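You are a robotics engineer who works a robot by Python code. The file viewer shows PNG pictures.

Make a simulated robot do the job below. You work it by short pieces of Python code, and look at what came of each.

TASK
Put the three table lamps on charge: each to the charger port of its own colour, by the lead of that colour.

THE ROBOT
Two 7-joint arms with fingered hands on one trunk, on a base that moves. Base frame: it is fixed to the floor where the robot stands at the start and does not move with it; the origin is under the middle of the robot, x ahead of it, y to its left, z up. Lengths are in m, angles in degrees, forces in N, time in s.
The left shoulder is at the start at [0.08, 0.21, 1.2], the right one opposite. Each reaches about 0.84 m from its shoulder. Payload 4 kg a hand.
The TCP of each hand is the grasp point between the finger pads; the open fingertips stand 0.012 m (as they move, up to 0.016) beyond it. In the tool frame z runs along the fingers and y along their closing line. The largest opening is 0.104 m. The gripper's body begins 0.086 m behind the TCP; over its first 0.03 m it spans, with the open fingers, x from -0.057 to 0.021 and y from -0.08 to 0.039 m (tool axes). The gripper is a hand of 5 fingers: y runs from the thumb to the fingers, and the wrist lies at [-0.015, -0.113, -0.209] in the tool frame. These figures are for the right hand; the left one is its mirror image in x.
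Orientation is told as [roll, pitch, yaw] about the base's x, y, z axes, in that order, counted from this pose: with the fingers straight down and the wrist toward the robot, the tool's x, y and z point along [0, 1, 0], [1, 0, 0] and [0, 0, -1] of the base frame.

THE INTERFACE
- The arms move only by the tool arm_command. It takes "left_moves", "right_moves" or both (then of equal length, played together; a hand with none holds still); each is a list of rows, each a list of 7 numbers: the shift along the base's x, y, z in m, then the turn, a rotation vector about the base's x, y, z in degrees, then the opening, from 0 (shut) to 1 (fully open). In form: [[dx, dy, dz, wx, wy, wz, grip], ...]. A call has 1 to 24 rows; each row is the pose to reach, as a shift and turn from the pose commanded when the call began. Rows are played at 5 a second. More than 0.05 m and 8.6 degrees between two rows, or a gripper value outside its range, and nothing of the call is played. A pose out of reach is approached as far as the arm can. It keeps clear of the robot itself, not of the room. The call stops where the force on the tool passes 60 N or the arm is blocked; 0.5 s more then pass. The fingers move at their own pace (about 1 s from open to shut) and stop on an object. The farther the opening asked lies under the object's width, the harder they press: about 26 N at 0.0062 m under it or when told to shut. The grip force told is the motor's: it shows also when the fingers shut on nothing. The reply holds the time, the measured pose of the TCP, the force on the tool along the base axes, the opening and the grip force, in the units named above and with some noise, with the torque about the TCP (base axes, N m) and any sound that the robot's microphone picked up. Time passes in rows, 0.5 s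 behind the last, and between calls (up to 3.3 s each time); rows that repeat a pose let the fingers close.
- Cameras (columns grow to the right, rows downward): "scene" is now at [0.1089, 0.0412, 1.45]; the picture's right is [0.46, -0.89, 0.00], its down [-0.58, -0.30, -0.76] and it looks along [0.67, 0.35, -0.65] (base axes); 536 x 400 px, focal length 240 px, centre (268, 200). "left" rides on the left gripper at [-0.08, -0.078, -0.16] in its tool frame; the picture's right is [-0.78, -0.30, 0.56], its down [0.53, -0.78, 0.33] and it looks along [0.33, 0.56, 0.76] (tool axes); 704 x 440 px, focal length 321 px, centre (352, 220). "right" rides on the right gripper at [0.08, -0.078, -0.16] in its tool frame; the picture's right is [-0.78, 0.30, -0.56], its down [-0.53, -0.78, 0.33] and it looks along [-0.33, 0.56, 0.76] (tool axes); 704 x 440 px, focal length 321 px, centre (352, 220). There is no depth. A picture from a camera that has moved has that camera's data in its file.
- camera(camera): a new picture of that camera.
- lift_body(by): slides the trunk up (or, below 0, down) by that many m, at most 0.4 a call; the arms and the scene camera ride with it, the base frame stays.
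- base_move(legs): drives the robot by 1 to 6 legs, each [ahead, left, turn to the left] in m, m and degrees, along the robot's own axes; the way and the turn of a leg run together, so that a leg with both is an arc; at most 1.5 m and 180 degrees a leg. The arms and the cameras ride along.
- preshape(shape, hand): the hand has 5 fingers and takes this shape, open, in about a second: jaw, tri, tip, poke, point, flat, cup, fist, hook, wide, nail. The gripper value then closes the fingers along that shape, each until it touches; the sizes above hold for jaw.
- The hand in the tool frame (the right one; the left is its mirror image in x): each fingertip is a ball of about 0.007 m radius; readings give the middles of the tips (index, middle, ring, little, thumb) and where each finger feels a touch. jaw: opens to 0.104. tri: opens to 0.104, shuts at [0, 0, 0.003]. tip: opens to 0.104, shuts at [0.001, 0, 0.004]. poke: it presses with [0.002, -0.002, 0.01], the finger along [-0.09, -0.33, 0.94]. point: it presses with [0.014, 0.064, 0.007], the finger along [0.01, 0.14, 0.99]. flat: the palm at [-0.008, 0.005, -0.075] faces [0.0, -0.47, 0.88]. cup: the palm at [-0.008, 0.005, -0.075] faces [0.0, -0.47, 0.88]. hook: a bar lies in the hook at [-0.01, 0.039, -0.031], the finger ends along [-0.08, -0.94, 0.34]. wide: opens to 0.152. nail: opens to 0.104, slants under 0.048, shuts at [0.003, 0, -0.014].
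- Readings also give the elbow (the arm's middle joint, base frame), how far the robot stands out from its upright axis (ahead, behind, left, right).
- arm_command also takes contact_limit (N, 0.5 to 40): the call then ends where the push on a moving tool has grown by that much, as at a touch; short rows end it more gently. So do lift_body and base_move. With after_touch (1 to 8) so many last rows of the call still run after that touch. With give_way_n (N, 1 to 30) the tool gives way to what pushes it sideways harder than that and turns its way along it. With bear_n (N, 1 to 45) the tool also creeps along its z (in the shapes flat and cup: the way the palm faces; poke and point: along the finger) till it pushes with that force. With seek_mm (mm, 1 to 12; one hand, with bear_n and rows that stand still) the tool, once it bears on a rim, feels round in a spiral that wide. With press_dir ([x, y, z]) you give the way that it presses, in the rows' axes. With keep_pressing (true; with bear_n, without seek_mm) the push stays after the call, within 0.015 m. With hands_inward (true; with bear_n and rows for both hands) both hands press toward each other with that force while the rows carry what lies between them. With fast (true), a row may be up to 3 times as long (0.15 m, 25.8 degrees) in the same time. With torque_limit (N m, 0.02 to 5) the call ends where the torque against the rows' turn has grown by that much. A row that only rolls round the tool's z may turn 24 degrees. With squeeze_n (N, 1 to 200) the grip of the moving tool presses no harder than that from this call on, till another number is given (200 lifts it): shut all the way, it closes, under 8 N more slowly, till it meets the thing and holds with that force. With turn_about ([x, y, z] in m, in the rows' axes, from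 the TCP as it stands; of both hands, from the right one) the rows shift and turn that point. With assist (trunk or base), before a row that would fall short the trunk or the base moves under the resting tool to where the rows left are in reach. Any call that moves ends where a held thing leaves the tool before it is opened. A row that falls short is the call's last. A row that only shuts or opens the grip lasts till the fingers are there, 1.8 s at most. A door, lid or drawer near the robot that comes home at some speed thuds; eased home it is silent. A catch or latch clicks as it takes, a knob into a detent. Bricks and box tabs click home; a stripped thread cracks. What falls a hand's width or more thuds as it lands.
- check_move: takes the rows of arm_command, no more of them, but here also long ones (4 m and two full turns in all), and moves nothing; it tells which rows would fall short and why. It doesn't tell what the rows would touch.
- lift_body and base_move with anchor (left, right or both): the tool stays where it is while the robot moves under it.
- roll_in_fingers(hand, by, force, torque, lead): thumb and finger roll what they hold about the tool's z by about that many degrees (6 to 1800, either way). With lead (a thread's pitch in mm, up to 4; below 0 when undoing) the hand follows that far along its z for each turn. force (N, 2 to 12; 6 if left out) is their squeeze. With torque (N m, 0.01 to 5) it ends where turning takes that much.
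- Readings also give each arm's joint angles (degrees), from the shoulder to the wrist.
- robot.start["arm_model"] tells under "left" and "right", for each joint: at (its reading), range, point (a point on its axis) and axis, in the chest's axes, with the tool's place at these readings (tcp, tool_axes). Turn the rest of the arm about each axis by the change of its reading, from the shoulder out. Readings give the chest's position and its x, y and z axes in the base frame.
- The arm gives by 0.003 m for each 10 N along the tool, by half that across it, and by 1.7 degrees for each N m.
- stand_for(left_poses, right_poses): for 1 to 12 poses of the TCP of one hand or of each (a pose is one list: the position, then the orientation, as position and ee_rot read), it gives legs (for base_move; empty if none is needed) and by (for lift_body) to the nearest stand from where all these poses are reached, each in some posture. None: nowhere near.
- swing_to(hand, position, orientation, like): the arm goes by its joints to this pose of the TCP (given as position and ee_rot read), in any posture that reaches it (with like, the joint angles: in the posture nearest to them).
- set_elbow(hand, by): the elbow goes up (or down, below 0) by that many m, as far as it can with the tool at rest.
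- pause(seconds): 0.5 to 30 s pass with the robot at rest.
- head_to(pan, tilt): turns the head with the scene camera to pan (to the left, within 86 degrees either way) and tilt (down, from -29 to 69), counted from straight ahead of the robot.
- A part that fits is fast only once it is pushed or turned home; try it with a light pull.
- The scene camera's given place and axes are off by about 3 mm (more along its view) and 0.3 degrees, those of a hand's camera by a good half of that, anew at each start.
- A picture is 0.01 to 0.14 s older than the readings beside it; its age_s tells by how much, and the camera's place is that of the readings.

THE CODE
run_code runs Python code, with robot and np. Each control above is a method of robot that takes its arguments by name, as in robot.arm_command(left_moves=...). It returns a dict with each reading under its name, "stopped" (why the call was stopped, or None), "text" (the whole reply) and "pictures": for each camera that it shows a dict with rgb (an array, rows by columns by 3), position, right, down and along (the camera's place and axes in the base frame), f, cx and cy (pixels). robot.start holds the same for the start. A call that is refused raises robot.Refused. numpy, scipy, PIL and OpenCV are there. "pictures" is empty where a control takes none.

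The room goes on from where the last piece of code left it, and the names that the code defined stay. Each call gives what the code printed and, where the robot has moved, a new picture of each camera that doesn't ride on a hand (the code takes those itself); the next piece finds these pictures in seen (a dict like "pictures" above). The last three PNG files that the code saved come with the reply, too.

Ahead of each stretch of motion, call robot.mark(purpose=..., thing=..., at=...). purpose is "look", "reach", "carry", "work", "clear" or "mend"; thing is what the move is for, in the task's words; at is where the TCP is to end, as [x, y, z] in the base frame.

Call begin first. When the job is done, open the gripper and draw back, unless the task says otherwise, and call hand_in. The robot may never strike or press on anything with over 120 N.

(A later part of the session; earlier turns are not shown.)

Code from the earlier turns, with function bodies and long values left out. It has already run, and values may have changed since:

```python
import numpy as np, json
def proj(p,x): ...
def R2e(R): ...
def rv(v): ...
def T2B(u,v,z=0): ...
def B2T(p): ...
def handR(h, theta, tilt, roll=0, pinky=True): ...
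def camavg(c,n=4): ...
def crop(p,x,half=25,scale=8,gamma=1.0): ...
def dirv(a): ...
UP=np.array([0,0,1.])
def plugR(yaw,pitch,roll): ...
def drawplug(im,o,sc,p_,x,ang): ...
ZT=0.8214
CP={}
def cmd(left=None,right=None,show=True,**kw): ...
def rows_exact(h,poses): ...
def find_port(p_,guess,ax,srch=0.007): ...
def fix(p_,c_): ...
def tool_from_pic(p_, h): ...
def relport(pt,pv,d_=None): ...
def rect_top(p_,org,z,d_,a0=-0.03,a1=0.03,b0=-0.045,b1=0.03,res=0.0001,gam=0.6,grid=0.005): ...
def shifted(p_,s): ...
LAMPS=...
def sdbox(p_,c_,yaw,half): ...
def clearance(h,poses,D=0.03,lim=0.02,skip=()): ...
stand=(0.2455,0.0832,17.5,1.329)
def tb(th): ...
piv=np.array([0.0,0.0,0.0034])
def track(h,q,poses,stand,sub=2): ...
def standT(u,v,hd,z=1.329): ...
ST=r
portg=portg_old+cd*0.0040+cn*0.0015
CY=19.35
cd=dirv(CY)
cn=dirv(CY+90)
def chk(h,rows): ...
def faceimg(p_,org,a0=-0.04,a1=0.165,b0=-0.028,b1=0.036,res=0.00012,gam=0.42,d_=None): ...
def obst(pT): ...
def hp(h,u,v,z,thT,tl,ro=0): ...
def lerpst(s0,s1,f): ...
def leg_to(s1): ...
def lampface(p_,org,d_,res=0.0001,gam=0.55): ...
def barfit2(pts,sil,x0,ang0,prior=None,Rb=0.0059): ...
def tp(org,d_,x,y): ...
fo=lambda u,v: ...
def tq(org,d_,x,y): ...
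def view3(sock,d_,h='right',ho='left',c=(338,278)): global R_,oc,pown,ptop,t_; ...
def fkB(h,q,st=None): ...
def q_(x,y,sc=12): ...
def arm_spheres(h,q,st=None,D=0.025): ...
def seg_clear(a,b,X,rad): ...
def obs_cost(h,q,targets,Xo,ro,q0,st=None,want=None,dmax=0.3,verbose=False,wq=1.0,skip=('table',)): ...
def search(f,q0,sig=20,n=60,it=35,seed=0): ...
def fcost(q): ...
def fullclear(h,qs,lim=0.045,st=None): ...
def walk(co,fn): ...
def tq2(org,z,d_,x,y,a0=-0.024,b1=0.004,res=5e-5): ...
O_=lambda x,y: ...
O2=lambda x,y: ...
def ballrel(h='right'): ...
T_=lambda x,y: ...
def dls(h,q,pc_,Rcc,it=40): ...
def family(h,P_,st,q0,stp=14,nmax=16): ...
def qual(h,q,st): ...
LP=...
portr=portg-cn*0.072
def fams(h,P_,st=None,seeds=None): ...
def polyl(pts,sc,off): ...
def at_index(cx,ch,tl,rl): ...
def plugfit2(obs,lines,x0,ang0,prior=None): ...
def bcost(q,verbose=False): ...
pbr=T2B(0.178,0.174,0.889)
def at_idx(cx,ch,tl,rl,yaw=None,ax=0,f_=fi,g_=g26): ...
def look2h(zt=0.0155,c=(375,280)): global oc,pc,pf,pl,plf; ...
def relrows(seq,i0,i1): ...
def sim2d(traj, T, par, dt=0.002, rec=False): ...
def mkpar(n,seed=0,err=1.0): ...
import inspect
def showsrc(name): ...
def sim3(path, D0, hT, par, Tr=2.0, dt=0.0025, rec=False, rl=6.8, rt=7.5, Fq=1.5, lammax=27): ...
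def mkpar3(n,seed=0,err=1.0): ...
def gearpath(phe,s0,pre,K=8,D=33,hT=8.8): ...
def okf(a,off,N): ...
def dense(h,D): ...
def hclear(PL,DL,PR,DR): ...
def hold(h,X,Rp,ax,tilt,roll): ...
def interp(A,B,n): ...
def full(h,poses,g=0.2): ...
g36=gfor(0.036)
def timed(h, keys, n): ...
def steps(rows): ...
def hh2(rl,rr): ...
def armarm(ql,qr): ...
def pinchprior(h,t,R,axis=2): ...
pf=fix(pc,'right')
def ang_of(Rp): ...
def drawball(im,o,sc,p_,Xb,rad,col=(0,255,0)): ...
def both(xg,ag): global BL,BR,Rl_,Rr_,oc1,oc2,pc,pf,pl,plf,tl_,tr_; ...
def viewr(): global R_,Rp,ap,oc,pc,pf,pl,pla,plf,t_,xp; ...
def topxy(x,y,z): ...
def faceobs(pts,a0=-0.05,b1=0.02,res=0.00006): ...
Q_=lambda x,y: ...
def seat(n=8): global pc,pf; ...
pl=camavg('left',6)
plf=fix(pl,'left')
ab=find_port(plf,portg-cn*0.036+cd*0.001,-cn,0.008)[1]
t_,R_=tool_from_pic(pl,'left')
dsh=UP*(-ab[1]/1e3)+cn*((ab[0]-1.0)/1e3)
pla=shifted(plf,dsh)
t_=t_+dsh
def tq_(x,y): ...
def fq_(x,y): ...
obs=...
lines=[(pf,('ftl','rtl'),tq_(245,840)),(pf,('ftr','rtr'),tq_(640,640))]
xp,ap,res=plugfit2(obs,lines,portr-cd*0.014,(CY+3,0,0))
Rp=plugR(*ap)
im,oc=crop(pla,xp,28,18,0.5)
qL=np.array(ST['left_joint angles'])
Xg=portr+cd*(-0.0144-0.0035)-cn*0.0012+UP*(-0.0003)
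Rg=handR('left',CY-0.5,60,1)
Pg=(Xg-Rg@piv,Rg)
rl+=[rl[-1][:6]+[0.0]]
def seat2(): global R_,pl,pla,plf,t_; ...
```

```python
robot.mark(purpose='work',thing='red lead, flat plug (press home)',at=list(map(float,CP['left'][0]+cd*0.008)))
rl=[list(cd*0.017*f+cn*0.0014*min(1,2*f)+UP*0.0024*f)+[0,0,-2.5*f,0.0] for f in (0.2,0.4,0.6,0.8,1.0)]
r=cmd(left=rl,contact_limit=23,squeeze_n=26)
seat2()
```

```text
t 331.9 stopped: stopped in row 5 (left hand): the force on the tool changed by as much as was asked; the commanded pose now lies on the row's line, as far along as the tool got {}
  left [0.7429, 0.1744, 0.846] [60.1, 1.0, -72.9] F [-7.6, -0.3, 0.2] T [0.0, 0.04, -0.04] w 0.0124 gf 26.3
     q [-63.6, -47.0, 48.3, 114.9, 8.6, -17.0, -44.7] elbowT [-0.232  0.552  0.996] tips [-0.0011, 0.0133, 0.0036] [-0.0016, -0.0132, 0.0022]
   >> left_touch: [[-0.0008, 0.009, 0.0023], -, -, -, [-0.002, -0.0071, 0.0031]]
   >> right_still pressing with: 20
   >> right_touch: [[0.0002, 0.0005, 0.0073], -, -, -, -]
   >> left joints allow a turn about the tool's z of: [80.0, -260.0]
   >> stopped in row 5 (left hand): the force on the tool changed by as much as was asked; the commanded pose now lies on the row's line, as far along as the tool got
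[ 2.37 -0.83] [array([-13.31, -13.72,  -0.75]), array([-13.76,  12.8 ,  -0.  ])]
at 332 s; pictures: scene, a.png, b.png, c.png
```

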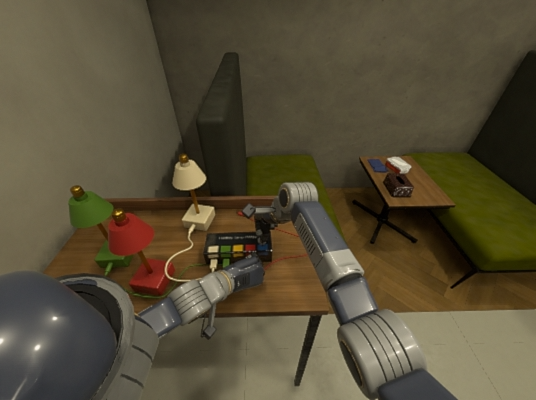

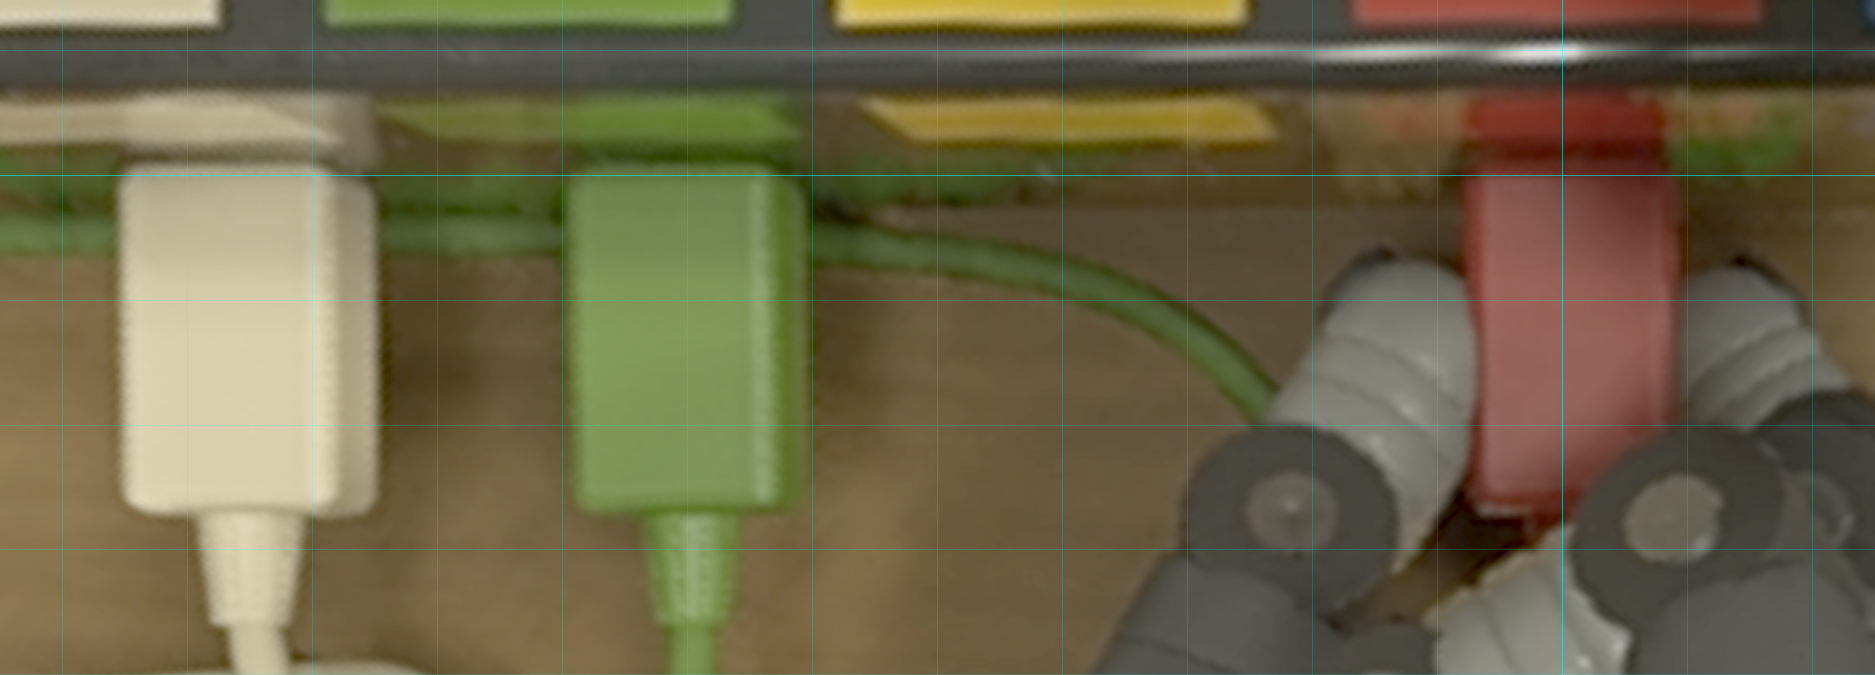

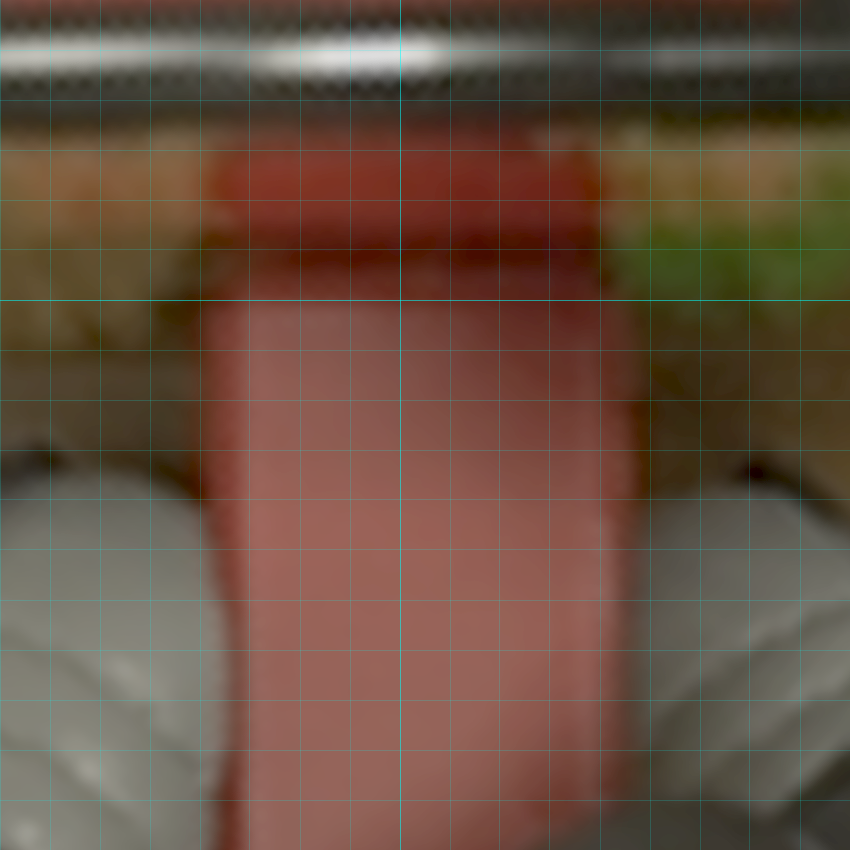

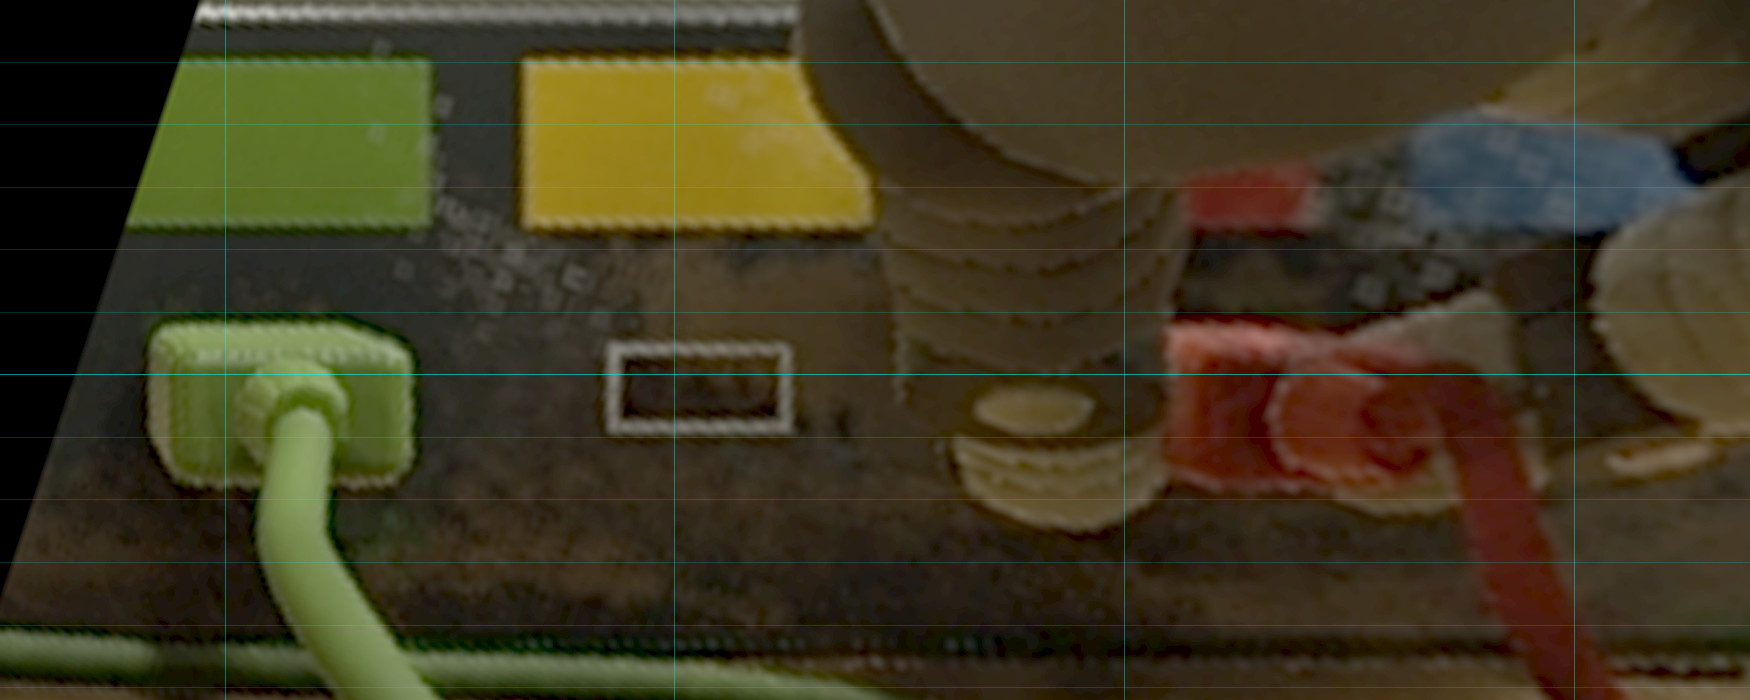

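```python
im=rect_top(pf,T2B(0.35,0.24,0),ZT+0.0059,dirv(17.5),a0=-0.05,a1=0.07,b0=-0.05,b1=0.055,res=0.0001,gam=0.6,grid=0.01);im.save('a.png')
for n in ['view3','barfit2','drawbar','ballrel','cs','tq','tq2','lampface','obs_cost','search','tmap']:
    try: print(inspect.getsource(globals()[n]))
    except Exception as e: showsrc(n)
print(LAMPS,list(LP.keys()))
```

```text
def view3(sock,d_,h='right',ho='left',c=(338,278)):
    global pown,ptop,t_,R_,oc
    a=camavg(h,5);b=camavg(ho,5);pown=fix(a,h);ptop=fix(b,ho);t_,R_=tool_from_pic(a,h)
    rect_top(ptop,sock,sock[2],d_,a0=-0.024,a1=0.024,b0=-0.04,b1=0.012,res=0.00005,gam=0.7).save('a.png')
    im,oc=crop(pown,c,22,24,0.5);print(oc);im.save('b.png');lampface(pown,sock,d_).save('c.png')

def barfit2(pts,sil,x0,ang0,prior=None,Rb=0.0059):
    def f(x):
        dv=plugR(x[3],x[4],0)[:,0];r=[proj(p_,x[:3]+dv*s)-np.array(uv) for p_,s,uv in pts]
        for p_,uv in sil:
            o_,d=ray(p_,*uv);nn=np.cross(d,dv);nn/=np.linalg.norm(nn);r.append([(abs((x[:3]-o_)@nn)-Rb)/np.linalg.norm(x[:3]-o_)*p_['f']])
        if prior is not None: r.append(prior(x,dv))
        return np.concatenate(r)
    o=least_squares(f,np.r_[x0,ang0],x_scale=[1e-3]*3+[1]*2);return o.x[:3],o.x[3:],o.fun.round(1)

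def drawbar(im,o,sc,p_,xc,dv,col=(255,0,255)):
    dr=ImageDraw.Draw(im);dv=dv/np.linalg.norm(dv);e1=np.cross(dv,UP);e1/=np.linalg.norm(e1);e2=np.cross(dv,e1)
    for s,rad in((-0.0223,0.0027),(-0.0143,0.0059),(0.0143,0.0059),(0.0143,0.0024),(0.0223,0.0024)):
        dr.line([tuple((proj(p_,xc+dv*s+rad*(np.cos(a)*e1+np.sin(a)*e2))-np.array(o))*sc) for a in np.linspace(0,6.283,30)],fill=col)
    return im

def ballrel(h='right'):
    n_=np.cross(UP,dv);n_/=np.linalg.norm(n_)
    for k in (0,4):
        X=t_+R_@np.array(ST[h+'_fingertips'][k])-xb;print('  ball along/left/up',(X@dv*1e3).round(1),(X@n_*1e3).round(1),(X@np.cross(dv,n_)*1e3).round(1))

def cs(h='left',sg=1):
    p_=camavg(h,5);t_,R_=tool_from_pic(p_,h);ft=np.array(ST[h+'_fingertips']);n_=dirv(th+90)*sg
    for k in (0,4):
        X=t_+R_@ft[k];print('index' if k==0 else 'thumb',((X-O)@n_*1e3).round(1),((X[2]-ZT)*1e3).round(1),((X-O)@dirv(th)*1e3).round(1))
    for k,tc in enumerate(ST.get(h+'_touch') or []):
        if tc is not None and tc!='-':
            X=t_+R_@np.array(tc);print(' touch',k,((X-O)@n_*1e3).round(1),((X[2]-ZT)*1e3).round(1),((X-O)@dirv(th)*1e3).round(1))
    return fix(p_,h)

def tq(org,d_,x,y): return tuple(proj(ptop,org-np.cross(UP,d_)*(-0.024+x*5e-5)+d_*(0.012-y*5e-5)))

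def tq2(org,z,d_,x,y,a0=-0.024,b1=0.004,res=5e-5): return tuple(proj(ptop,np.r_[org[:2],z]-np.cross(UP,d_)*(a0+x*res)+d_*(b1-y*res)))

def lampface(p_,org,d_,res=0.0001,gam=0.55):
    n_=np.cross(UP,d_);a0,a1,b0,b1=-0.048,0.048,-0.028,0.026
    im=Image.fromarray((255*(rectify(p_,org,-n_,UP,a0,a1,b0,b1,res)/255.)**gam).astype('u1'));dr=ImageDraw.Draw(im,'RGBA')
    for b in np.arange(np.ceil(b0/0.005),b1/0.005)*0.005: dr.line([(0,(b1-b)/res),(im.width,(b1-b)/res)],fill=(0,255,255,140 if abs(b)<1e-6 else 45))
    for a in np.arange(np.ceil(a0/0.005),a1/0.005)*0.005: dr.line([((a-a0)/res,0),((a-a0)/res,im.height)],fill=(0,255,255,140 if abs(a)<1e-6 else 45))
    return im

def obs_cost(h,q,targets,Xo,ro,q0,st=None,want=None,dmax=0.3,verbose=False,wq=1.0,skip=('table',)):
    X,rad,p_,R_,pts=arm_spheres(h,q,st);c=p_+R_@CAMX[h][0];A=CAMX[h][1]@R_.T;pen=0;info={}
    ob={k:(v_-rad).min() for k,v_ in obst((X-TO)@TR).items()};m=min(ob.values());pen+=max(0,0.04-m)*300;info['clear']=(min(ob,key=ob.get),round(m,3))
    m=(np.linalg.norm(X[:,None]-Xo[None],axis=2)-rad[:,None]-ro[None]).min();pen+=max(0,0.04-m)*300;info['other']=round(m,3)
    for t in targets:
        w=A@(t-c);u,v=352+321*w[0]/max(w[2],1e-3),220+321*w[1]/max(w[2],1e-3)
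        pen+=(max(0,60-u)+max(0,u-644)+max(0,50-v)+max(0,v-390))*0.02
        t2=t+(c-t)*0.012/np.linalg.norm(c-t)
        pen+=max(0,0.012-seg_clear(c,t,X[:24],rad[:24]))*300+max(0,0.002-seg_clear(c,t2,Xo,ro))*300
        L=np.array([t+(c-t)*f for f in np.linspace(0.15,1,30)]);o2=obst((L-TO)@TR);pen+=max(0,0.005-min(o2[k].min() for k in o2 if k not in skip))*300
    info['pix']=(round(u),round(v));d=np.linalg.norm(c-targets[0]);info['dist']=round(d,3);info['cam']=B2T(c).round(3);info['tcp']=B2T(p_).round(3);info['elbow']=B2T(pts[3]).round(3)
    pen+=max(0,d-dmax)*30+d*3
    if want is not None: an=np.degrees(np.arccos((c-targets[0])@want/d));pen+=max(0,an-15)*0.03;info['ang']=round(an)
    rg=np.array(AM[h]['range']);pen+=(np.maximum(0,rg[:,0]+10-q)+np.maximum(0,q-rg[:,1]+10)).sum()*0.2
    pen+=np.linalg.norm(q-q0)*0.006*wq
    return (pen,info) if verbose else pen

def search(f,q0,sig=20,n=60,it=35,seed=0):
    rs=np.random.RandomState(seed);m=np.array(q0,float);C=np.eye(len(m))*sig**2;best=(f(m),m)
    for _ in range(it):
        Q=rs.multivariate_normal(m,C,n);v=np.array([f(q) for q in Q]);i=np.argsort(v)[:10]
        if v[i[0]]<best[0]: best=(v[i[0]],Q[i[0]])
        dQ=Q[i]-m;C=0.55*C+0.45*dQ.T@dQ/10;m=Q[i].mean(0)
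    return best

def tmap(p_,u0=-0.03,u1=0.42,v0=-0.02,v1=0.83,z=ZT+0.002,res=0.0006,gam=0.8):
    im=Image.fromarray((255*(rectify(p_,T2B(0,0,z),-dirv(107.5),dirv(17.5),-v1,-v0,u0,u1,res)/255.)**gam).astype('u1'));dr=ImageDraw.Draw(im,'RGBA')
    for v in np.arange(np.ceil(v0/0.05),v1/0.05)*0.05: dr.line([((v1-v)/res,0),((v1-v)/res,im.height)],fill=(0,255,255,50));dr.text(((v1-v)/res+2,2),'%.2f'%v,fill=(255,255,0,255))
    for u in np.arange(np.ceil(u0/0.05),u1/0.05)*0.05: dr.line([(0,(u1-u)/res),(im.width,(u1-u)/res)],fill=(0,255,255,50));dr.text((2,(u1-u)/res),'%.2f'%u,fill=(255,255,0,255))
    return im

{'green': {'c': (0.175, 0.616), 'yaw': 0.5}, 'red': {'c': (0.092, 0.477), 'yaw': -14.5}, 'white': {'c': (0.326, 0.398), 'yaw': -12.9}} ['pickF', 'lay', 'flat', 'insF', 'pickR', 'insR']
at 332 s; pictures: a.png
```

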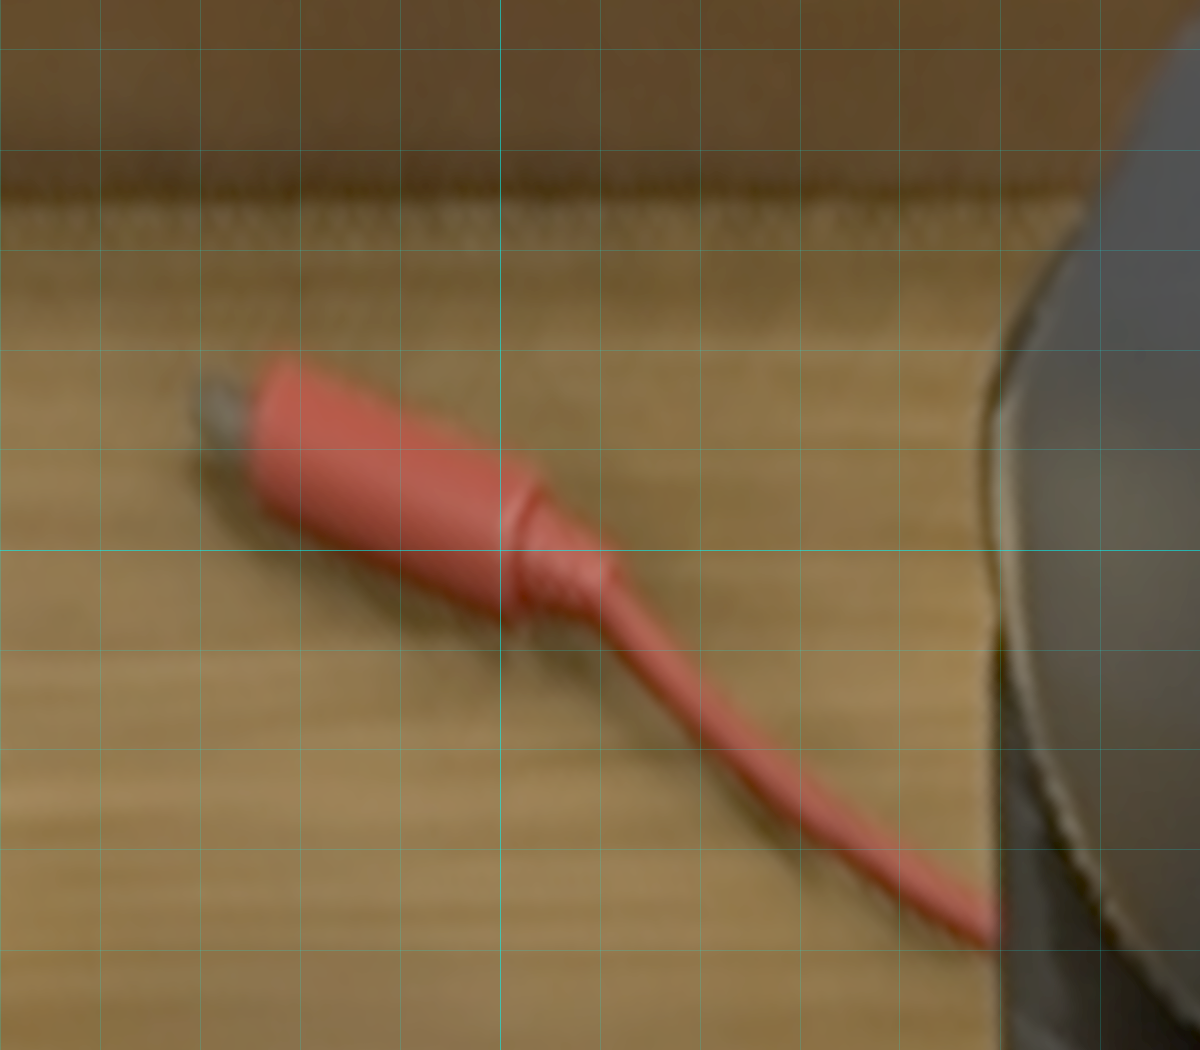

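```python
RP=(0.3563,0.251,65.0)
def pickpose(tl,ro=0,dth=0,ax=-0.004,z=ZT+0.0075,RP_=None):
    u,v,t=RP_ or RP;return hp('left',u+ax*np.cos(np.radians(t)),v+ax*np.sin(np.radians(t)),z,t+dth,tl,ro)
for tl in (30,35,40,45):
    for ro in (0,-6,6):
        print(tl,ro,clearance('left',[pickpose(tl,ro)],0.033,0.03))
sockR=T2B(0.052,0.487,0.845);dR=dirv(3.0)
def inspose(tl,back=0.0,ro=0):
    R_=handR('left',3.0,tl,ro);return (sockR-dR*(0.0143+0.004+back)-R_@piv,R_)
for tl in (30,35,40,45,52): print(tl,clearance('left',[inspose(tl,-0.005)],0.024,0.04))
```

```text
30 0 {'table': (0.011, 'iDIP', 0), 'rail': (-0.001, 'iPIP', 0)}
30 -6 {'charger': (0.024, 'camera', 0), 'table': (0.011, 'tIP', 0), 'rail': (0.002, 'iPIP', 0)}
30 6 {'table': (0.008, 'iDIP', 0), 'rail': (-0.004, 'iPIP', 0)}
35 0 {'charger': (0.023, 'camera', 0), 'table': (0.01, 'iDIP', 0), 'rail': (-0.0, 'iPIP', 0)}
35 -6 {'charger': (0.013, 'camera', 0), 'table': (0.01, 'tIP', 0), 'rail': (0.003, 'iPIP', 0)}
35 6 {'table': (0.007, 'iDIP', 0), 'rail': (-0.003, 'iPIP', 0)}
40 0 {'charger': (0.015, 'camera', 0), 'table': (0.009, 'iDIP', 0), 'rail': (0.001, 'iPIP', 0)}
40 -6 {'charger': (0.006, 'camera', 0), 'table': (0.009, 'tIP', 0), 'rail': (0.004, 'iPIP', 0)}
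40 6 {'charger': (0.023, 'camera', 0), 'table': (0.006, 'iDIP', 0), 'rail': (-0.002, 'iPIP', 0)}
45 0 {'charger': (0.011, 'camera', 0), 'table': (0.008, 'iDIP', 0), 'rail': (0.002, 'iPIP', 0)}
45 -6 {'charger': (0.007, 'camera', 0), 'table': (0.008, 'tIP', 0), 'rail': (0.005, 'iPIP', 0)}
45 6 {'charger': (0.017, 'camera', 0), 'table': (0.005, 'iDIP', 0), 'rail': (-0.0, 'iPIP', 0)}
30 {'red shade': (0.029, 'palm', 0), 'red stem': (0.036, 'lPIP', 0), 'red base': (0.005, 'ttip', 0), 'table': (0.027, 'iDIP', 0)}
35 {'red shade': (0.036, 'palm', 0), 'red base': (0.005, 'ttip', 0), 'table': (0.026, 'iDIP', 0)}
40 {'red base': (0.005, 'ttip', 0), 'table': (0.025, 'iDIP', 0)}
45 {'red base': (0.005, 'ttip', 0), 'table': (0.024, 'iDIP', 0)}
52 {'red base': (0.005, 'ttip', 0), 'table': (0.023, 'iDIP', 0)}
at 332 s; pictures: none, as the robot has not moved
```

```python
_obst0=obst
def obst(pT):
    o_=_obst0(pT)
    o_['rail']=sdbox(pT,(0.403,0.409,0.84),0,(0.012,0.409,0.025))
    o_['charger']=sdbox(pT,(0.184,0.247,0.849),1.85,(0.04,0.099,0.028))
    return o_
for tl,ro,dth in ((38,0,0),(38,0,-4),(38,-3,-4),(42,0,-3),(42,2,-5)):
    print(tl,ro,dth,clearance('left',[pickpose(tl,ro,dth)],0.033,0.03))
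PK=pickpose(38,0,-4);qL=np.array(ST['left_joint angles'])
for zc in (1.19,1.26,1.33):
    st=stand[:3]+(zc,);fam=[]
    for q0_ in ([25,28,-17,72,-9,-58,-13],[-20,10,40,80,20,-50,-60]):
        for q in family('left',PK,st,q0_,stp=14,nmax=12):
            if all(np.abs(q-x).max()>9 for x in fam): fam.append(q)
    fam.sort(key=lambda q:q[2]);print(zc)
    for q in fam[::2]: print('  ',q.round(0),B2T(fkB('left',q,st)[2][3]).round(2),np.round(qual('left',q,st),3))
```

```text
38 0 0 {'charger': (0.018, 'camera', 0), 'table': (0.009, 'iDIP', 0), 'rail': (0.004, 'iPIP', 0)}
38 0 -4 {'charger': (0.012, 'camera', 0), 'table': (0.009, 'iDIP', 0), 'rail': (0.007, 'iPIP', 0)}
38 -3 -4 {'charger': (0.007, 'camera', 0), 'table': (0.011, 'iDIP', 0), 'rail': (0.008, 'iPIP', 0)}
42 0 -3 {'charger': (0.006, 'camera', 0), 'table': (0.009, 'iDIP', 0), 'rail': (0.007, 'iPIP', 0)}
42 2 -5 {'charger': (0.005, 'camera', 0), 'table': (0.008, 'iDIP', 0), 'rail': (0.008, 'iPIP', 0)}
1.19
   [  36.   90. -136.   66.   41.  -45.   59.] [0.07 0.38 1.21] [11.314  0.07   0.396]
   [  46.   75. -109.   66.   26.  -55.   40.] [0.04 0.43 1.12] [38.068 -0.011  0.43 ]
   [ 47.  58. -82.  66.   9. -60.  20.] [0.   0.43 1.03] [54.812 -0.013  0.407]
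   [ 43.  47. -63.  66.  -2. -61.   8.] [-0.03  0.4   0.98] [54.095  0.023  0.368]
   [ 35.  40. -42.  66. -11. -60.  -3.] [-0.05  0.36  0.95] [55.142  0.062  0.322]
   [ 23.  35. -20.  66. -19. -58. -13.] [-0.07  0.32  0.94] [57.248  0.059  0.277]
   [ 10.  34.   2.  66. -26. -55. -21.] [-0.08  0.28  0.93] [60.077  0.06   0.235]
   [ -3.  36.  24.  66. -32. -51. -29.] [-0.09  0.23  0.94] [63.751  0.063  0.193]
   [-14.  41.  46.  66. -39. -46. -38.] [-0.1   0.19  0.96] [63.931  0.068  0.151]
   [-21.  49.  67.  66. -47. -39. -49.] [-0.1   0.14  0.99] [63.93   0.074  0.111]
   [-25.  60.  86.  66. -54. -31. -61.] [-0.09  0.11  1.04] [60.825  0.075  0.083]
   [-21.  79. 115.  66. -58. -14. -89.] [-0.05  0.09  1.14] [32.011  0.075  0.086]
   [ -17.   85.  125.   66.  -49.   -9. -110.] [-0.03  0.1   1.18] [21.614  0.075  0.104]
   [ -15.   88.  131.   66.  -33.   -6. -132.] [-0.02  0.11  1.19] [16.091  0.075  0.116]
1.26
   [  31.   81. -141.   55.   36.  -41.   66.] [0.07 0.35 1.23] [6.07  0.075 0.374]
   [  39.   73. -122.   55.   26.  -46.   53.] [0.05 0.39 1.18] [24.703  0.046  0.402]
   [  43.   63. -104.   55.   14.  -50.   40.] [0.03 0.41 1.13] [43.297  0.015  0.407]
   [ 44.  53. -84.  55.   3. -51.  27.] [-0.01  0.41  1.08] [53.45   0.02   0.388]
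   [ 40.  44. -64.  55.  -7. -51.  14.] [-0.04  0.38  1.04] [53.445  0.042  0.352]
   [ 33.  37. -42.  55. -16. -49.   4.] [-0.06  0.35  1.01] [53.436  0.073  0.311]
   [ 22.  33. -20.  55. -24. -47.  -5.] [-0.08  0.31  1.  ] [53.498  0.075  0.271]
   [ 10.  32.   3.  55. -31. -44. -13.] [-0.09  0.28  1.  ] [53.421  0.075  0.233]
   [ -2.  34.  26.  55. -37. -40. -22.] [-0.1   0.24  1.  ] [53.415  0.075  0.195]
   [-12.  38.  48.  55. -44. -35. -31.] [-0.1   0.2   1.02] [53.413  0.075  0.158]
   [-19.  46.  70.  55. -51. -29. -42.] [-0.1   0.16  1.05] [53.412  0.075  0.124]
   [-21.  55.  89.  55. -58. -21. -55.] [-0.08  0.12  1.09] [53.409  0.075  0.102]
   [-19.  65. 107.  55. -59. -13. -73.] [-0.06  0.11  1.14] [40.252  0.075  0.1  ]
   [ -16.   72.  120.   55.  -45.   -6. -102.] [-0.03  0.11  1.18] [26.706  0.075  0.112]
   [ -15.   74.  125.   55.  -29.   -5. -123.] [-0.03  0.11  1.19] [22.187  0.075  0.119]
1.33
   [  25.   70. -147.   40.   36.  -34.   72.] [0.06 0.32 1.24] [0.213 0.075 0.339]
   [  31.   64. -127.   40.   23.  -38.   60.] [0.05 0.36 1.21] [20.045  0.075  0.365]
   [  35.   57. -107.   40.   10.  -40.   48.] [0.02 0.38 1.17] [37.73   0.064  0.372]
   [ 36.  50. -86.  40.  -2. -41.  36.] [-0.01  0.38  1.14] [37.728  0.062  0.36 ]
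   [ 34.  43. -65.  40. -14. -40.  25.] [-0.03  0.36  1.1 ] [37.724  0.075  0.334]
   [ 28.  38. -42.  40. -24. -38.  16.] [-0.06  0.34  1.08] [37.716  0.075  0.301]
   [ 19.  35. -19.  40. -33. -35.   7.] [-0.07  0.31  1.07] [37.737  0.075  0.266]
   [ 10.  34.   4.  40. -42. -32.  -1.] [-0.09  0.27  1.07] [37.701  0.075  0.233]
   [  0.  35.  28.  40. -51. -28.  -8.] [-0.09  0.24  1.08] [37.695  0.075  0.2  ]
   [ -7.  39.  51.  40. -60. -23. -16.] [-0.09  0.21  1.09] [37.692  0.075  0.17 ]
   [-12.  45.  73.  40. -71. -17. -25.] [-0.08  0.17  1.12] [37.69   0.075  0.146]
   [-13.  52.  94.  40. -85. -10. -31.] [-0.06  0.15  1.15] [37.689  0.075  0.134]
   [ -11.   59.  112.   40. -116.   -3.  -19.] [-0.04  0.14  1.18] [35.018  0.075  0.138]
   [ -11.   60.  115.   40. -137.   -2.   -1.] [-0.03  0.14  1.19] [26.533  0.075  0.141]
   [ -11.   61.  116.   40. -158.   -1.   18.] [-0.03  0.14  1.19] [5.943 0.075 0.142]
at 332 s; pictures: none, as the robot has not moved
```

```python
PI=inspose(38,0.012);PI2=inspose(38,-0.012)
def famall(h,P_,st,seeds):
    fam=[]
    for q0_ in seeds:
        for q in family(h,P_,st,q0_,stp=14,nmax=12):
            if all(np.abs(q-x).max()>9 for x in fam): fam.append(q)
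    return fam
seeds=([10,-10,10,120,20,-50,-60],[-40,-30,50,120,20,-40,-60],[60,30,-30,130,30,-70,-60])
for u,v,hd,zc in ((-0.394,0.175,-28,1.19),(-0.394,0.175,-10,1.19),(-0.394,0.175,5,1.19),(-0.394,0.175,5,1.28),(-0.38,0.30,-20,1.19),(-0.38,0.30,-20,1.28),(-0.38,0.36,-15,1.19),(-0.38,0.36,-15,1.28),(-0.38,0.3,0,1.19),(-0.38,0.3,0,1.28)):
    st=standT(u,v,hd,zc);fam=famall('left',PI,st,seeds);fam.sort(key=lambda q:q[2]);print(u,v,hd,zc,len(fam))
    good=[q for q in fam if qual('left',q,st)[0]>10 and qual('left',q,st)[1]>0.03]
    for q in good[::max(1,len(good)//3)]: print('    ',q.round(0),B2T(fkB('left',q,st)[2][3]).round(2),np.round(qual('left',q,st),3))
```

```text
-0.394 0.175 -28 1.19 4
     [ -37.  -52.   90.   91.  103.  -89. -141.] [-0.35  0.53  1.01] [13.979  0.083  0.336]
     [ -40.  -39.  105.   91.   90. -103. -140.] [-0.32  0.48  0.95] [12.037  0.083  0.31 ]
-0.394 0.175 -10 1.19 9
     [ -65.  -52.   88.   93.  102.  -80. -133.] [-0.36  0.59  1.01] [13.917  0.083  0.416]
     [ -67.  -38.  103.   93.   89.  -94. -132.] [-0.34  0.54  0.95] [21.366  0.083  0.369]
-0.394 0.175 5 1.19 18
     [  79.   83. -119.   88.  144.  -48. -148.] [-0.32  0.69  1.16] [19.599  0.063  0.505]
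     [  87.   59.  -95.   88.  109.  -68. -131.] [-0.36  0.65  1.04] [20.043  0.064  0.468]
     [  76.   30.  -55.   88.   77.  -98. -129.] [-0.33  0.53  0.92] [16.535  0.083  0.348]
-0.394 0.175 5 1.28 27
     [  77.   70. -122.   76.  141.  -48. -157.] [-0.31  0.67  1.19] [14.85   0.073  0.49 ]
     [  84.   33.  -76.   76.   83.  -82. -142.] [-0.35  0.55  1.03] [22.649  0.083  0.37 ]
     [  56.   18.  -25.   76.   58. -101. -148.] [-0.31  0.46  0.99] [14.406  0.083  0.275]
-0.38 0.3 -20 1.19 6
     [ -43.  -51.   69.  114.   93.  -68. -123.] [-0.36  0.67  1.01] [15.117  0.048  0.355]
     [ -34.  -35.   74.  114.   82.  -85. -124.] [-0.35  0.6   0.95] [29.854  0.083  0.292]
     [ -25.  -18.   76.  114.   71. -101. -127.] [-0.32  0.53  0.91] [13.527  0.083  0.232]
-0.38 0.3 -20 1.28 16
     [  46.   -8.   16.  101.   53. -105. -151.] [-0.29  0.44  0.99] [10.318  0.083  0.161]
     [  14.  -11.   42.  101.   58. -100. -147.] [-0.31  0.46  0.99] [15.242  0.083  0.178]
     [ -43.  -49.   57.  101.   94.  -58. -137.] [-0.35  0.67  1.09] [17.455  0.054  0.356]
-0.38 0.36 -15 1.19 17
     [  46.   -9.   -4.  119.   53. -105. -127.] [-0.31  0.51  0.9 ] [10.4    0.083  0.163]
     [  15.  -10.   24.  119.   56. -101. -124.] [-0.32  0.53  0.9 ] [14.4    0.083  0.184]
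     [ -16.  -14.   50.  119.   61.  -94. -120.] [-0.33  0.57  0.9 ] [21.24   0.083  0.219]
-0.38 0.36 -15 1.28 18
     [  95.  -20.  -39.  105.   37. -103. -154.] [-0.28  0.43  1.  ] [11.713  0.083  0.092]
     [  52.  -14.   -9.  105.   49.  -94. -144.] [-0.33  0.49  0.99] [20.742  0.083  0.138]
     [  10.  -16.   25.  105.   57.  -86. -137.] [-0.35  0.54  1.  ] [29.346  0.083  0.184]
     [ -32.  -28.   49.  105.   70.  -69. -129.] [-0.36  0.64  1.02] [38.379  0.068  0.276]
-0.38 0.3 0 1.19 27
     [  96.   12.  -76.  108.   63.  -97. -121.] [-0.33  0.56  0.9 ] [11.013  0.083  0.263]
     [  71.    5.  -45.  108.   57. -103. -124.] [-0.31  0.53  0.89] [11.841  0.083  0.225]
     [ -79.  -29.   87.  108.   75.  -81. -115.] [-0.35  0.65  0.93] [27.831  0.071  0.349]
     [ -96.   -7.  119.  108.   59. -101. -123.] [-0.32  0.54  0.89] [11.341  0.083  0.237]
-0.38 0.3 0 1.28 21
     [  90.   -3.  -59.   95.   48.  -97. -143.] [-0.32  0.48  0.98] [17.267  0.083  0.181]
     [  39.   -2.  -11.   95.   51.  -95. -141.] [-0.33  0.49  0.98] [19.917  0.083  0.194]
     [ -11.   -2.   38.   95.   52.  -94. -140.] [-0.33  0.5   0.98] [21.168  0.083  0.202]
     [ -52.   -7.   73.   95.   58.  -89. -137.] [-0.34  0.53  0.98] [25.808  0.083  0.23 ]
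at 332 s; pictures: none, as the robot has not moved
```

```python
S2=standT(-0.38,0.36,-15,1.28);S1b=stand[:3]+(1.28,)
qL=np.array(ST['left_joint angles']);qR=np.array(ST['right_joint angles'])
# left: release -> pick
p0,Ra=CP['left']
A1=(p0-cd*0.022+UP*0.012,Ra);A2=hp('left',0.13,0.225,0.935,22,48,0);A3=hp('left',0.27,0.24,0.925,52,39,0);A4=(PK[0]+UP*0.04+dirv(tb(180))*0.004,PK[1])
pathP=interp(CP['left'],A1,2)+interp(A1,A2,6)+interp(A2,A3,8)+interp(A3,A4,5)+interp(A4,PK,3)
trP=track('left',qL,pathP,stand);print([trP[i] for i in (7,15,23)],fullclear('left',[t[0] for t in trP[3:-3]],0.06))
# after lift: to the ride pose
def carried(P_,sa,sb):
    Rz=rv([0,0,sb[2]-sa[2]]);ca,cb=np.array([sa[0],sa[1],sa[3]]),np.array([sb[0],sb[1],sb[3]]);return (cb+Rz@(P_[0]-ca),Rz@P_[1])
RID2=(PI[0]-dR*0.035+UP*0.075-np.cross(UP,dR)*0.02,PI[1]);RID1=carried(RID2,S2,S1b);print(B2T(RID1[0]),R2e(RID1[1]))
PKu=(PK[0]+UP*0.09,PK[1]);B1=hp('left',0.17,0.2,0.945,20,38,0)
pathC=interp(PKu,B1,8)+interp(B1,RID1,8);trC=track('left',trP[-1][0],pathC,S1b);print(trC[7],trC[-1],fullclear('left',[t[0] for t in trC],0.06,S1b))
trI=track('left',trC[-1][0],interp(RID2,PI,5)+[PI2],S2);print(trI[-2:],fullclear('left',[t[0] for t in trI],0.06,S2))
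```

```text
[(array([-74., -26.,  74., 131.,   9., -66., -41.]), array([-0.218,  0.461,  0.923]), 0.0), (array([-107.,  -53.,  102.,  101.,   10.,  -79.,    6.]), array([-0.076,  0.504,  1.005]), 0.1169), (array([-107.,  -58.,   91.,   76.,    9.,  -65.,   26.]), array([-0.063,  0.518,  1.032]), 0.2161)] {'charger': (0.019, 0, 0), 'table': (0.042, 5, 17), 'red shade': (-0.036, 29, 17), 'white shade': (-0.014, 18, 15), 'red stem': (0.011, 29, 17), 'white base': (-0.001, 5, 17), 'white stem': (-0.01, 16, 17), 'rail': (0.052, 2, 17)}
[-0.014   0.2156  0.9227] [ 38.    0.  -99.9]
(array([-98., -58.,  70., 112.,  17., -47.,  -3.]), array([-0.095,  0.544,  1.127]), 0.0) (array([-91., -66.,  39., 127.,  48.,   6., -41.]), array([-0.106,  0.575,  1.173]), 0.2096) {'red shade': (0.003, 29, 0), 'white shade': (-0.016, 18, 0), 'white stem': (-0.01, 13, 0), 'white base': (0.053, 5, 1), 'charger': (0.049, 5, 4)}
[(array([-96., -66.,  33., 109.,  28.,  11., -28.]), array([-0.162,  0.808,  1.174]), 0.1523), (array([-100.,  -66.,   36.,  105.,   26.,   10.,  -24.]), array([-0.145,  0.801,  1.174]), 0.1275)] {'wall': (-0.054, 26, 0), 'handle': (0.034, 28, 5), 'table': (0.025, 5, 5), 'red shade': (0.051, 20, 5), 'red base': (0.045, 6, 5)}
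at 332 s; pictures: none, as the robot has not moved
```

```python
out=[]
for u,v,z in ((0.09,0.19,0.90),(0.12,0.2,0.925),(0.1,0.15,0.91),(0.15,0.17,0.93)):
  for thT in (30,45,60):
    for tl in (40,50,60):
        A2=hp('left',u,v,z,thT,tl,0);A3=hp('left',0.28,0.235,0.925,58,39,0)
        pathP=interp(CP['left'],A1,2)+interp(A1,A2,7)+interp(A2,A3,7)+interp(A3,A4,3)+interp(A4,PK,2)
        trP=track('left',qL,pathP,stand)
        if max(t[2] for t in trP)>0.002: continue
        fc=fullclear('left',[t[0] for t in trP[8:-3]],0.2)
        out.append((min(fc[k][0] for k in fc if 'red' in k or 'white' in k),u,v,z,thT,tl,trP[8][0].tolist(),trP[-1][0].tolist(),trP[-1][1].tolist(),min(abs(t[0][5]) for t in trP)))
out.sort(reverse=True)
for o in out[:8]: print(o)
print(len(out))
```

```text
(0.108, 0.15, 0.17, 0.93, 30, 50, [-63.0, 6.0, 58.0, 122.0, -19.0, -67.0, -50.0], [-19.0, 46.0, 59.0, 66.0, -44.0, -42.0, -44.0], [-0.099, 0.161, 0.974], np.float64(18.0))
(0.105, 0.12, 0.2, 0.925, 60, 60, [-34.0, 7.0, 9.0, 110.0, -62.0, -86.0, -13.0], [-4.0, 36.0, 27.0, 66.0, -33.0, -51.0, -30.0], [-0.094, 0.23, 0.939], np.float64(18.0))
(0.105, 0.1, 0.15, 0.91, 30, 60, [-40.0, -10.0, 12.0, 121.0, -45.0, -64.0, -23.0], [-7.0, 38.0, 33.0, 66.0, -35.0, -50.0, -32.0], [-0.096, 0.217, 0.943], np.float64(18.0))
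(0.104, 0.15, 0.17, 0.93, 30, 60, [-51.0, -4.0, 38.0, 121.0, -31.0, -60.0, -38.0], [-15.0, 42.0, 49.0, 66.0, -40.0, -46.0, -40.0], [-0.099, 0.183, 0.959], np.float64(18.0))
(0.104, 0.12, 0.2, 0.925, 30, 50, [-54.0, -9.0, 46.0, 129.0, -16.0, -68.0, -39.0], [-17.0, 43.0, 53.0, 66.0, -42.0, -44.0, -41.0], [-0.099, 0.174, 0.964], np.float64(18.0))
(0.104, 0.09, 0.19, 0.9, 45, 50, [-36.0, -6.0, 12.0, 123.0, -43.0, -77.0, -16.0], [-5.0, 37.0, 29.0, 66.0, -34.0, -50.0, -31.0], [-0.095, 0.224, 0.94], np.float64(18.0))
(0.104, 0.09, 0.19, 0.9, 45, 40, [-43.0, -3.0, 27.0, 126.0, -30.0, -80.0, -21.0], [-10.0, 39.0, 38.0, 66.0, -37.0, -48.0, -35.0], [-0.097, 0.206, 0.947], np.float64(18.0))
(0.102, 0.15, 0.17, 0.93, 60, 40, [-46.0, 22.0, 37.0, 110.0, -47.0, -83.0, -23.0], [-12.0, 40.0, 43.0, 66.0, -38.0, -47.0, -37.0], [-0.098, 0.196, 0.952], np.float64(18.0))
36
at 332 s; pictures: none, as the robot has not moved
```

```python
A2=hp('left',0.115,0.192,0.918,33,54,0);A3=hp('left',0.28,0.235,0.925,58,39,0)
pathP=interp(CP['left'],A1,2)+interp(A1,A2,7)+interp(A2,A3,7)+interp(A3,A4,3)+interp(A4,PK,2)
trP=track('left',qL,pathP,stand);print(trP[8],trP[-1],fullclear('left',[t[0] for t in trP[3:-3]],0.06))
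for zc in (1.24,1.28,1.32):
  for (u,v,hd) in ((-0.38,0.36,-15),(-0.40,0.36,-22),(-0.40,0.40,-20)):
    S2=standT(u,v,hd,zc);S1b=stand[:3]+(zc,);q=trP[-1][0]
    RID2=(PI[0]-dR*0.03+UP*0.075-np.cross(UP,dR)*0.02,PI[1]);RID1=carried(RID2,S2,S1b)
    PKu=(PK[0]+UP*(zc-1.19),PK[1]);B1=hp('left',0.18,0.2,0.95,25,38,0)
    pathC=interp(PKu,B1,8)+interp(B1,RID1,8);trC=track('left',q,pathC,S1b)
    trI=track('left',trC[-1][0],interp(RID2,PI,5)+[PI2],S2)
    print(zc,u,v,hd,B2T(RID1[0]).round(3),trC[-1],trI[-1],fullclear('left',[t[0] for t in trC],0.06,S1b),fullclear('left',[t[0] for t in trI],0.05,S2),sep='\n    ')
```

```text
(array([-45., -10.,  29., 126., -30., -66., -31.]), array([-0.258,  0.386,  0.898]), 0.0001) (array([-12.,  40.,  43.,  66., -38., -47., -37.]), array([-0.098,  0.196,  0.951]), 0.0) {'charger': (0.022, 0, 0), 'table': (0.049, 5, 1), 'rail': (0.049, 0, 14)}
1.24
    -0.38
    0.36
    -15
    [-0.01   0.213  0.923]
    (array([ -18.,  -24.,   48.,  128.,   66.,  -89., -114.]), array([-0.331,  0.409,  0.971]), 0.0)
    (array([ -22.,  -15.,   50.,  109.,   60.,  -84., -126.]), array([-0.33 ,  0.583,  0.953]), 0.0001)
    {'charger': (0.034, 5, 4), 'table': (0.059, 0, 0), 'rail': (0.046, 0, 0)}
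    {'red shade': (0.039, 18, 5), 'red base': (-0.001, 5, 5), 'table': (0.015, 0, 5), 'red stem': (0.037, 0, 5)}
1.24
    -0.4
    0.36
    -22
    [0.003 0.258 0.923]
    (array([ -14.,  -25.,   54.,  127.,   69.,  -91., -116.]), array([-0.341,  0.401,  0.973]), 0.0001)
    (array([ -19.,  -15.,   57.,  108.,   62.,  -86., -127.]), array([-0.328,  0.571,  0.954]), 0.0002)
    {'charger': (0.034, 5, 4), 'table': (0.059, 0, 0), 'rail': (0.046, 0, 0)}
    {'red shade': (0.036, 18, 5), 'red base': (-0.004, 0, 5), 'table': (0.014, 5, 4), 'red stem': (0.034, 0, 5)}
1.24
    -0.4
    0.4
    -20
    [-0.     0.204  0.923]
    (array([ -20.,  -25.,   45.,  129.,   62.,  -83., -108.]), array([-0.332,  0.417,  0.974]), 0.0)
    (array([ -23.,  -16.,   48.,  110.,   59.,  -78., -120.]), array([-0.334,  0.623,  0.955]), 0.0001)
    {'charger': (0.034, 5, 4), 'table': (0.059, 0, 0), 'rail': (0.046, 0, 0)}
    {'red shade': (0.036, 18, 5), 'red base': (-0.002, 5, 5), 'table': (0.017, 5, 5), 'red stem': (0.037, 0, 5)}
1.28
    -0.38
    0.36
    -15
    [-0.01   0.213  0.923]
    (array([ -24.,  -32.,   46.,  123.,   68.,  -76., -118.]), array([-0.344,  0.447,  1.032]), 0.0001)
    (array([ -31.,  -19.,   52.,  102.,   64.,  -74., -129.]), array([-0.34 ,  0.611,  1.002]), 0.0001)
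    {'charger': (0.052, 5, 4)}
    {'red shade': (0.036, 18, 5), 'red base': (-0.006, 5, 5), 'table': (0.016, 5, 5), 'red stem': (0.033, 5, 5)}
1.28
    -0.4
    0.36
    -22
    [0.003 0.258 0.923]
    (array([ -20.,  -34.,   51.,  122.,   72.,  -76., -120.]), array([-0.36 ,  0.443,  1.038]), 0.0002)
    (array([ -29.,  -22.,   57.,  101.,   68.,  -74., -130.]), array([-0.34 ,  0.608,  1.006]), 0.0)
    {'charger': (0.052, 5, 4)}
    {'red shade': (0.038, 18, 5), 'red base': (-0.002, 5, 5), 'table': (0.013, 5, 5), 'red stem': (0.036, 5, 5)}
1.28
    -0.4
    0.4
    -20
    [-0.     0.204  0.923]
    (array([ -25.,  -32.,   43.,  124.,   64.,  -70., -112.]), array([-0.342,  0.451,  1.033]), 0.0)
    (array([ -31.,  -20.,   50.,  103.,   63.,  -69., -124.]), array([-0.34 ,  0.649,  1.003]), 0.0001)
    {'charger': (0.052, 5, 4)}
    {'red shade': (0.036, 18, 5), 'red base': (-0.002, 5, 5), 'table': (0.015, 5, 4), 'handle': (0.05, 28, 2), 'red stem': (0.037, 5, 5)}
1.32
    -0.38
    0.36
    -15
    [-0.01   0.213  0.923]
    (array([ -30.,  -37.,   44.,  116.,   71.,  -65., -123.]), array([-0.341,  0.478,  1.088]), 0.0001)
    (array([ -39.,  -23.,   53.,   95.,   69.,  -65., -133.]), array([-0.34 ,  0.636,  1.049]), 0.0)
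    {'charger': (0.057, 0, 9)}
    {'red shade': (0.037, 18, 5), 'red base': (-0.003, 5, 5), 'table': (0.016, 5, 5), 'red stem': (0.036, 5, 5)}
1.32
    -0.4
    0.36
    -22
    [0.003 0.258 0.923]
    (array([ -26.,  -40.,   47.,  115.,   76.,  -64., -125.]), array([-0.359,  0.477,  1.098]), 0.0003)
    (array([ -37.,  -27.,   57.,   94.,   74.,  -64., -134.]), array([-0.339,  0.639,  1.057]), 0.0)
    {'charger': (0.06, 0, 9)}
    {'red shade': (0.038, 18, 5), 'red base': (-0.0, 5, 5), 'table': (0.015, 5, 5), 'red stem': (0.039, 0, 5)}
1.32
    -0.4
    0.4
    -20
    [-0.     0.204  0.923]
    (array([ -31.,  -36.,   41.,  117.,   67.,  -59., -116.]), array([-0.338,  0.479,  1.088]), 0.0001)
    (array([ -38.,  -23.,   51.,   96.,   68.,  -60., -128.]), array([-0.337,  0.672,  1.05 ]), 0.0)
    {}
    {'red shade': (0.033, 18, 5), 'handle': (0.037, 28, 3), 'red base': (-0.004, 5, 5), 'table': (0.02, 5, 5), 'red stem': (0.034, 0, 5)}
at 332 s; pictures: none, as the robot has not moved
```

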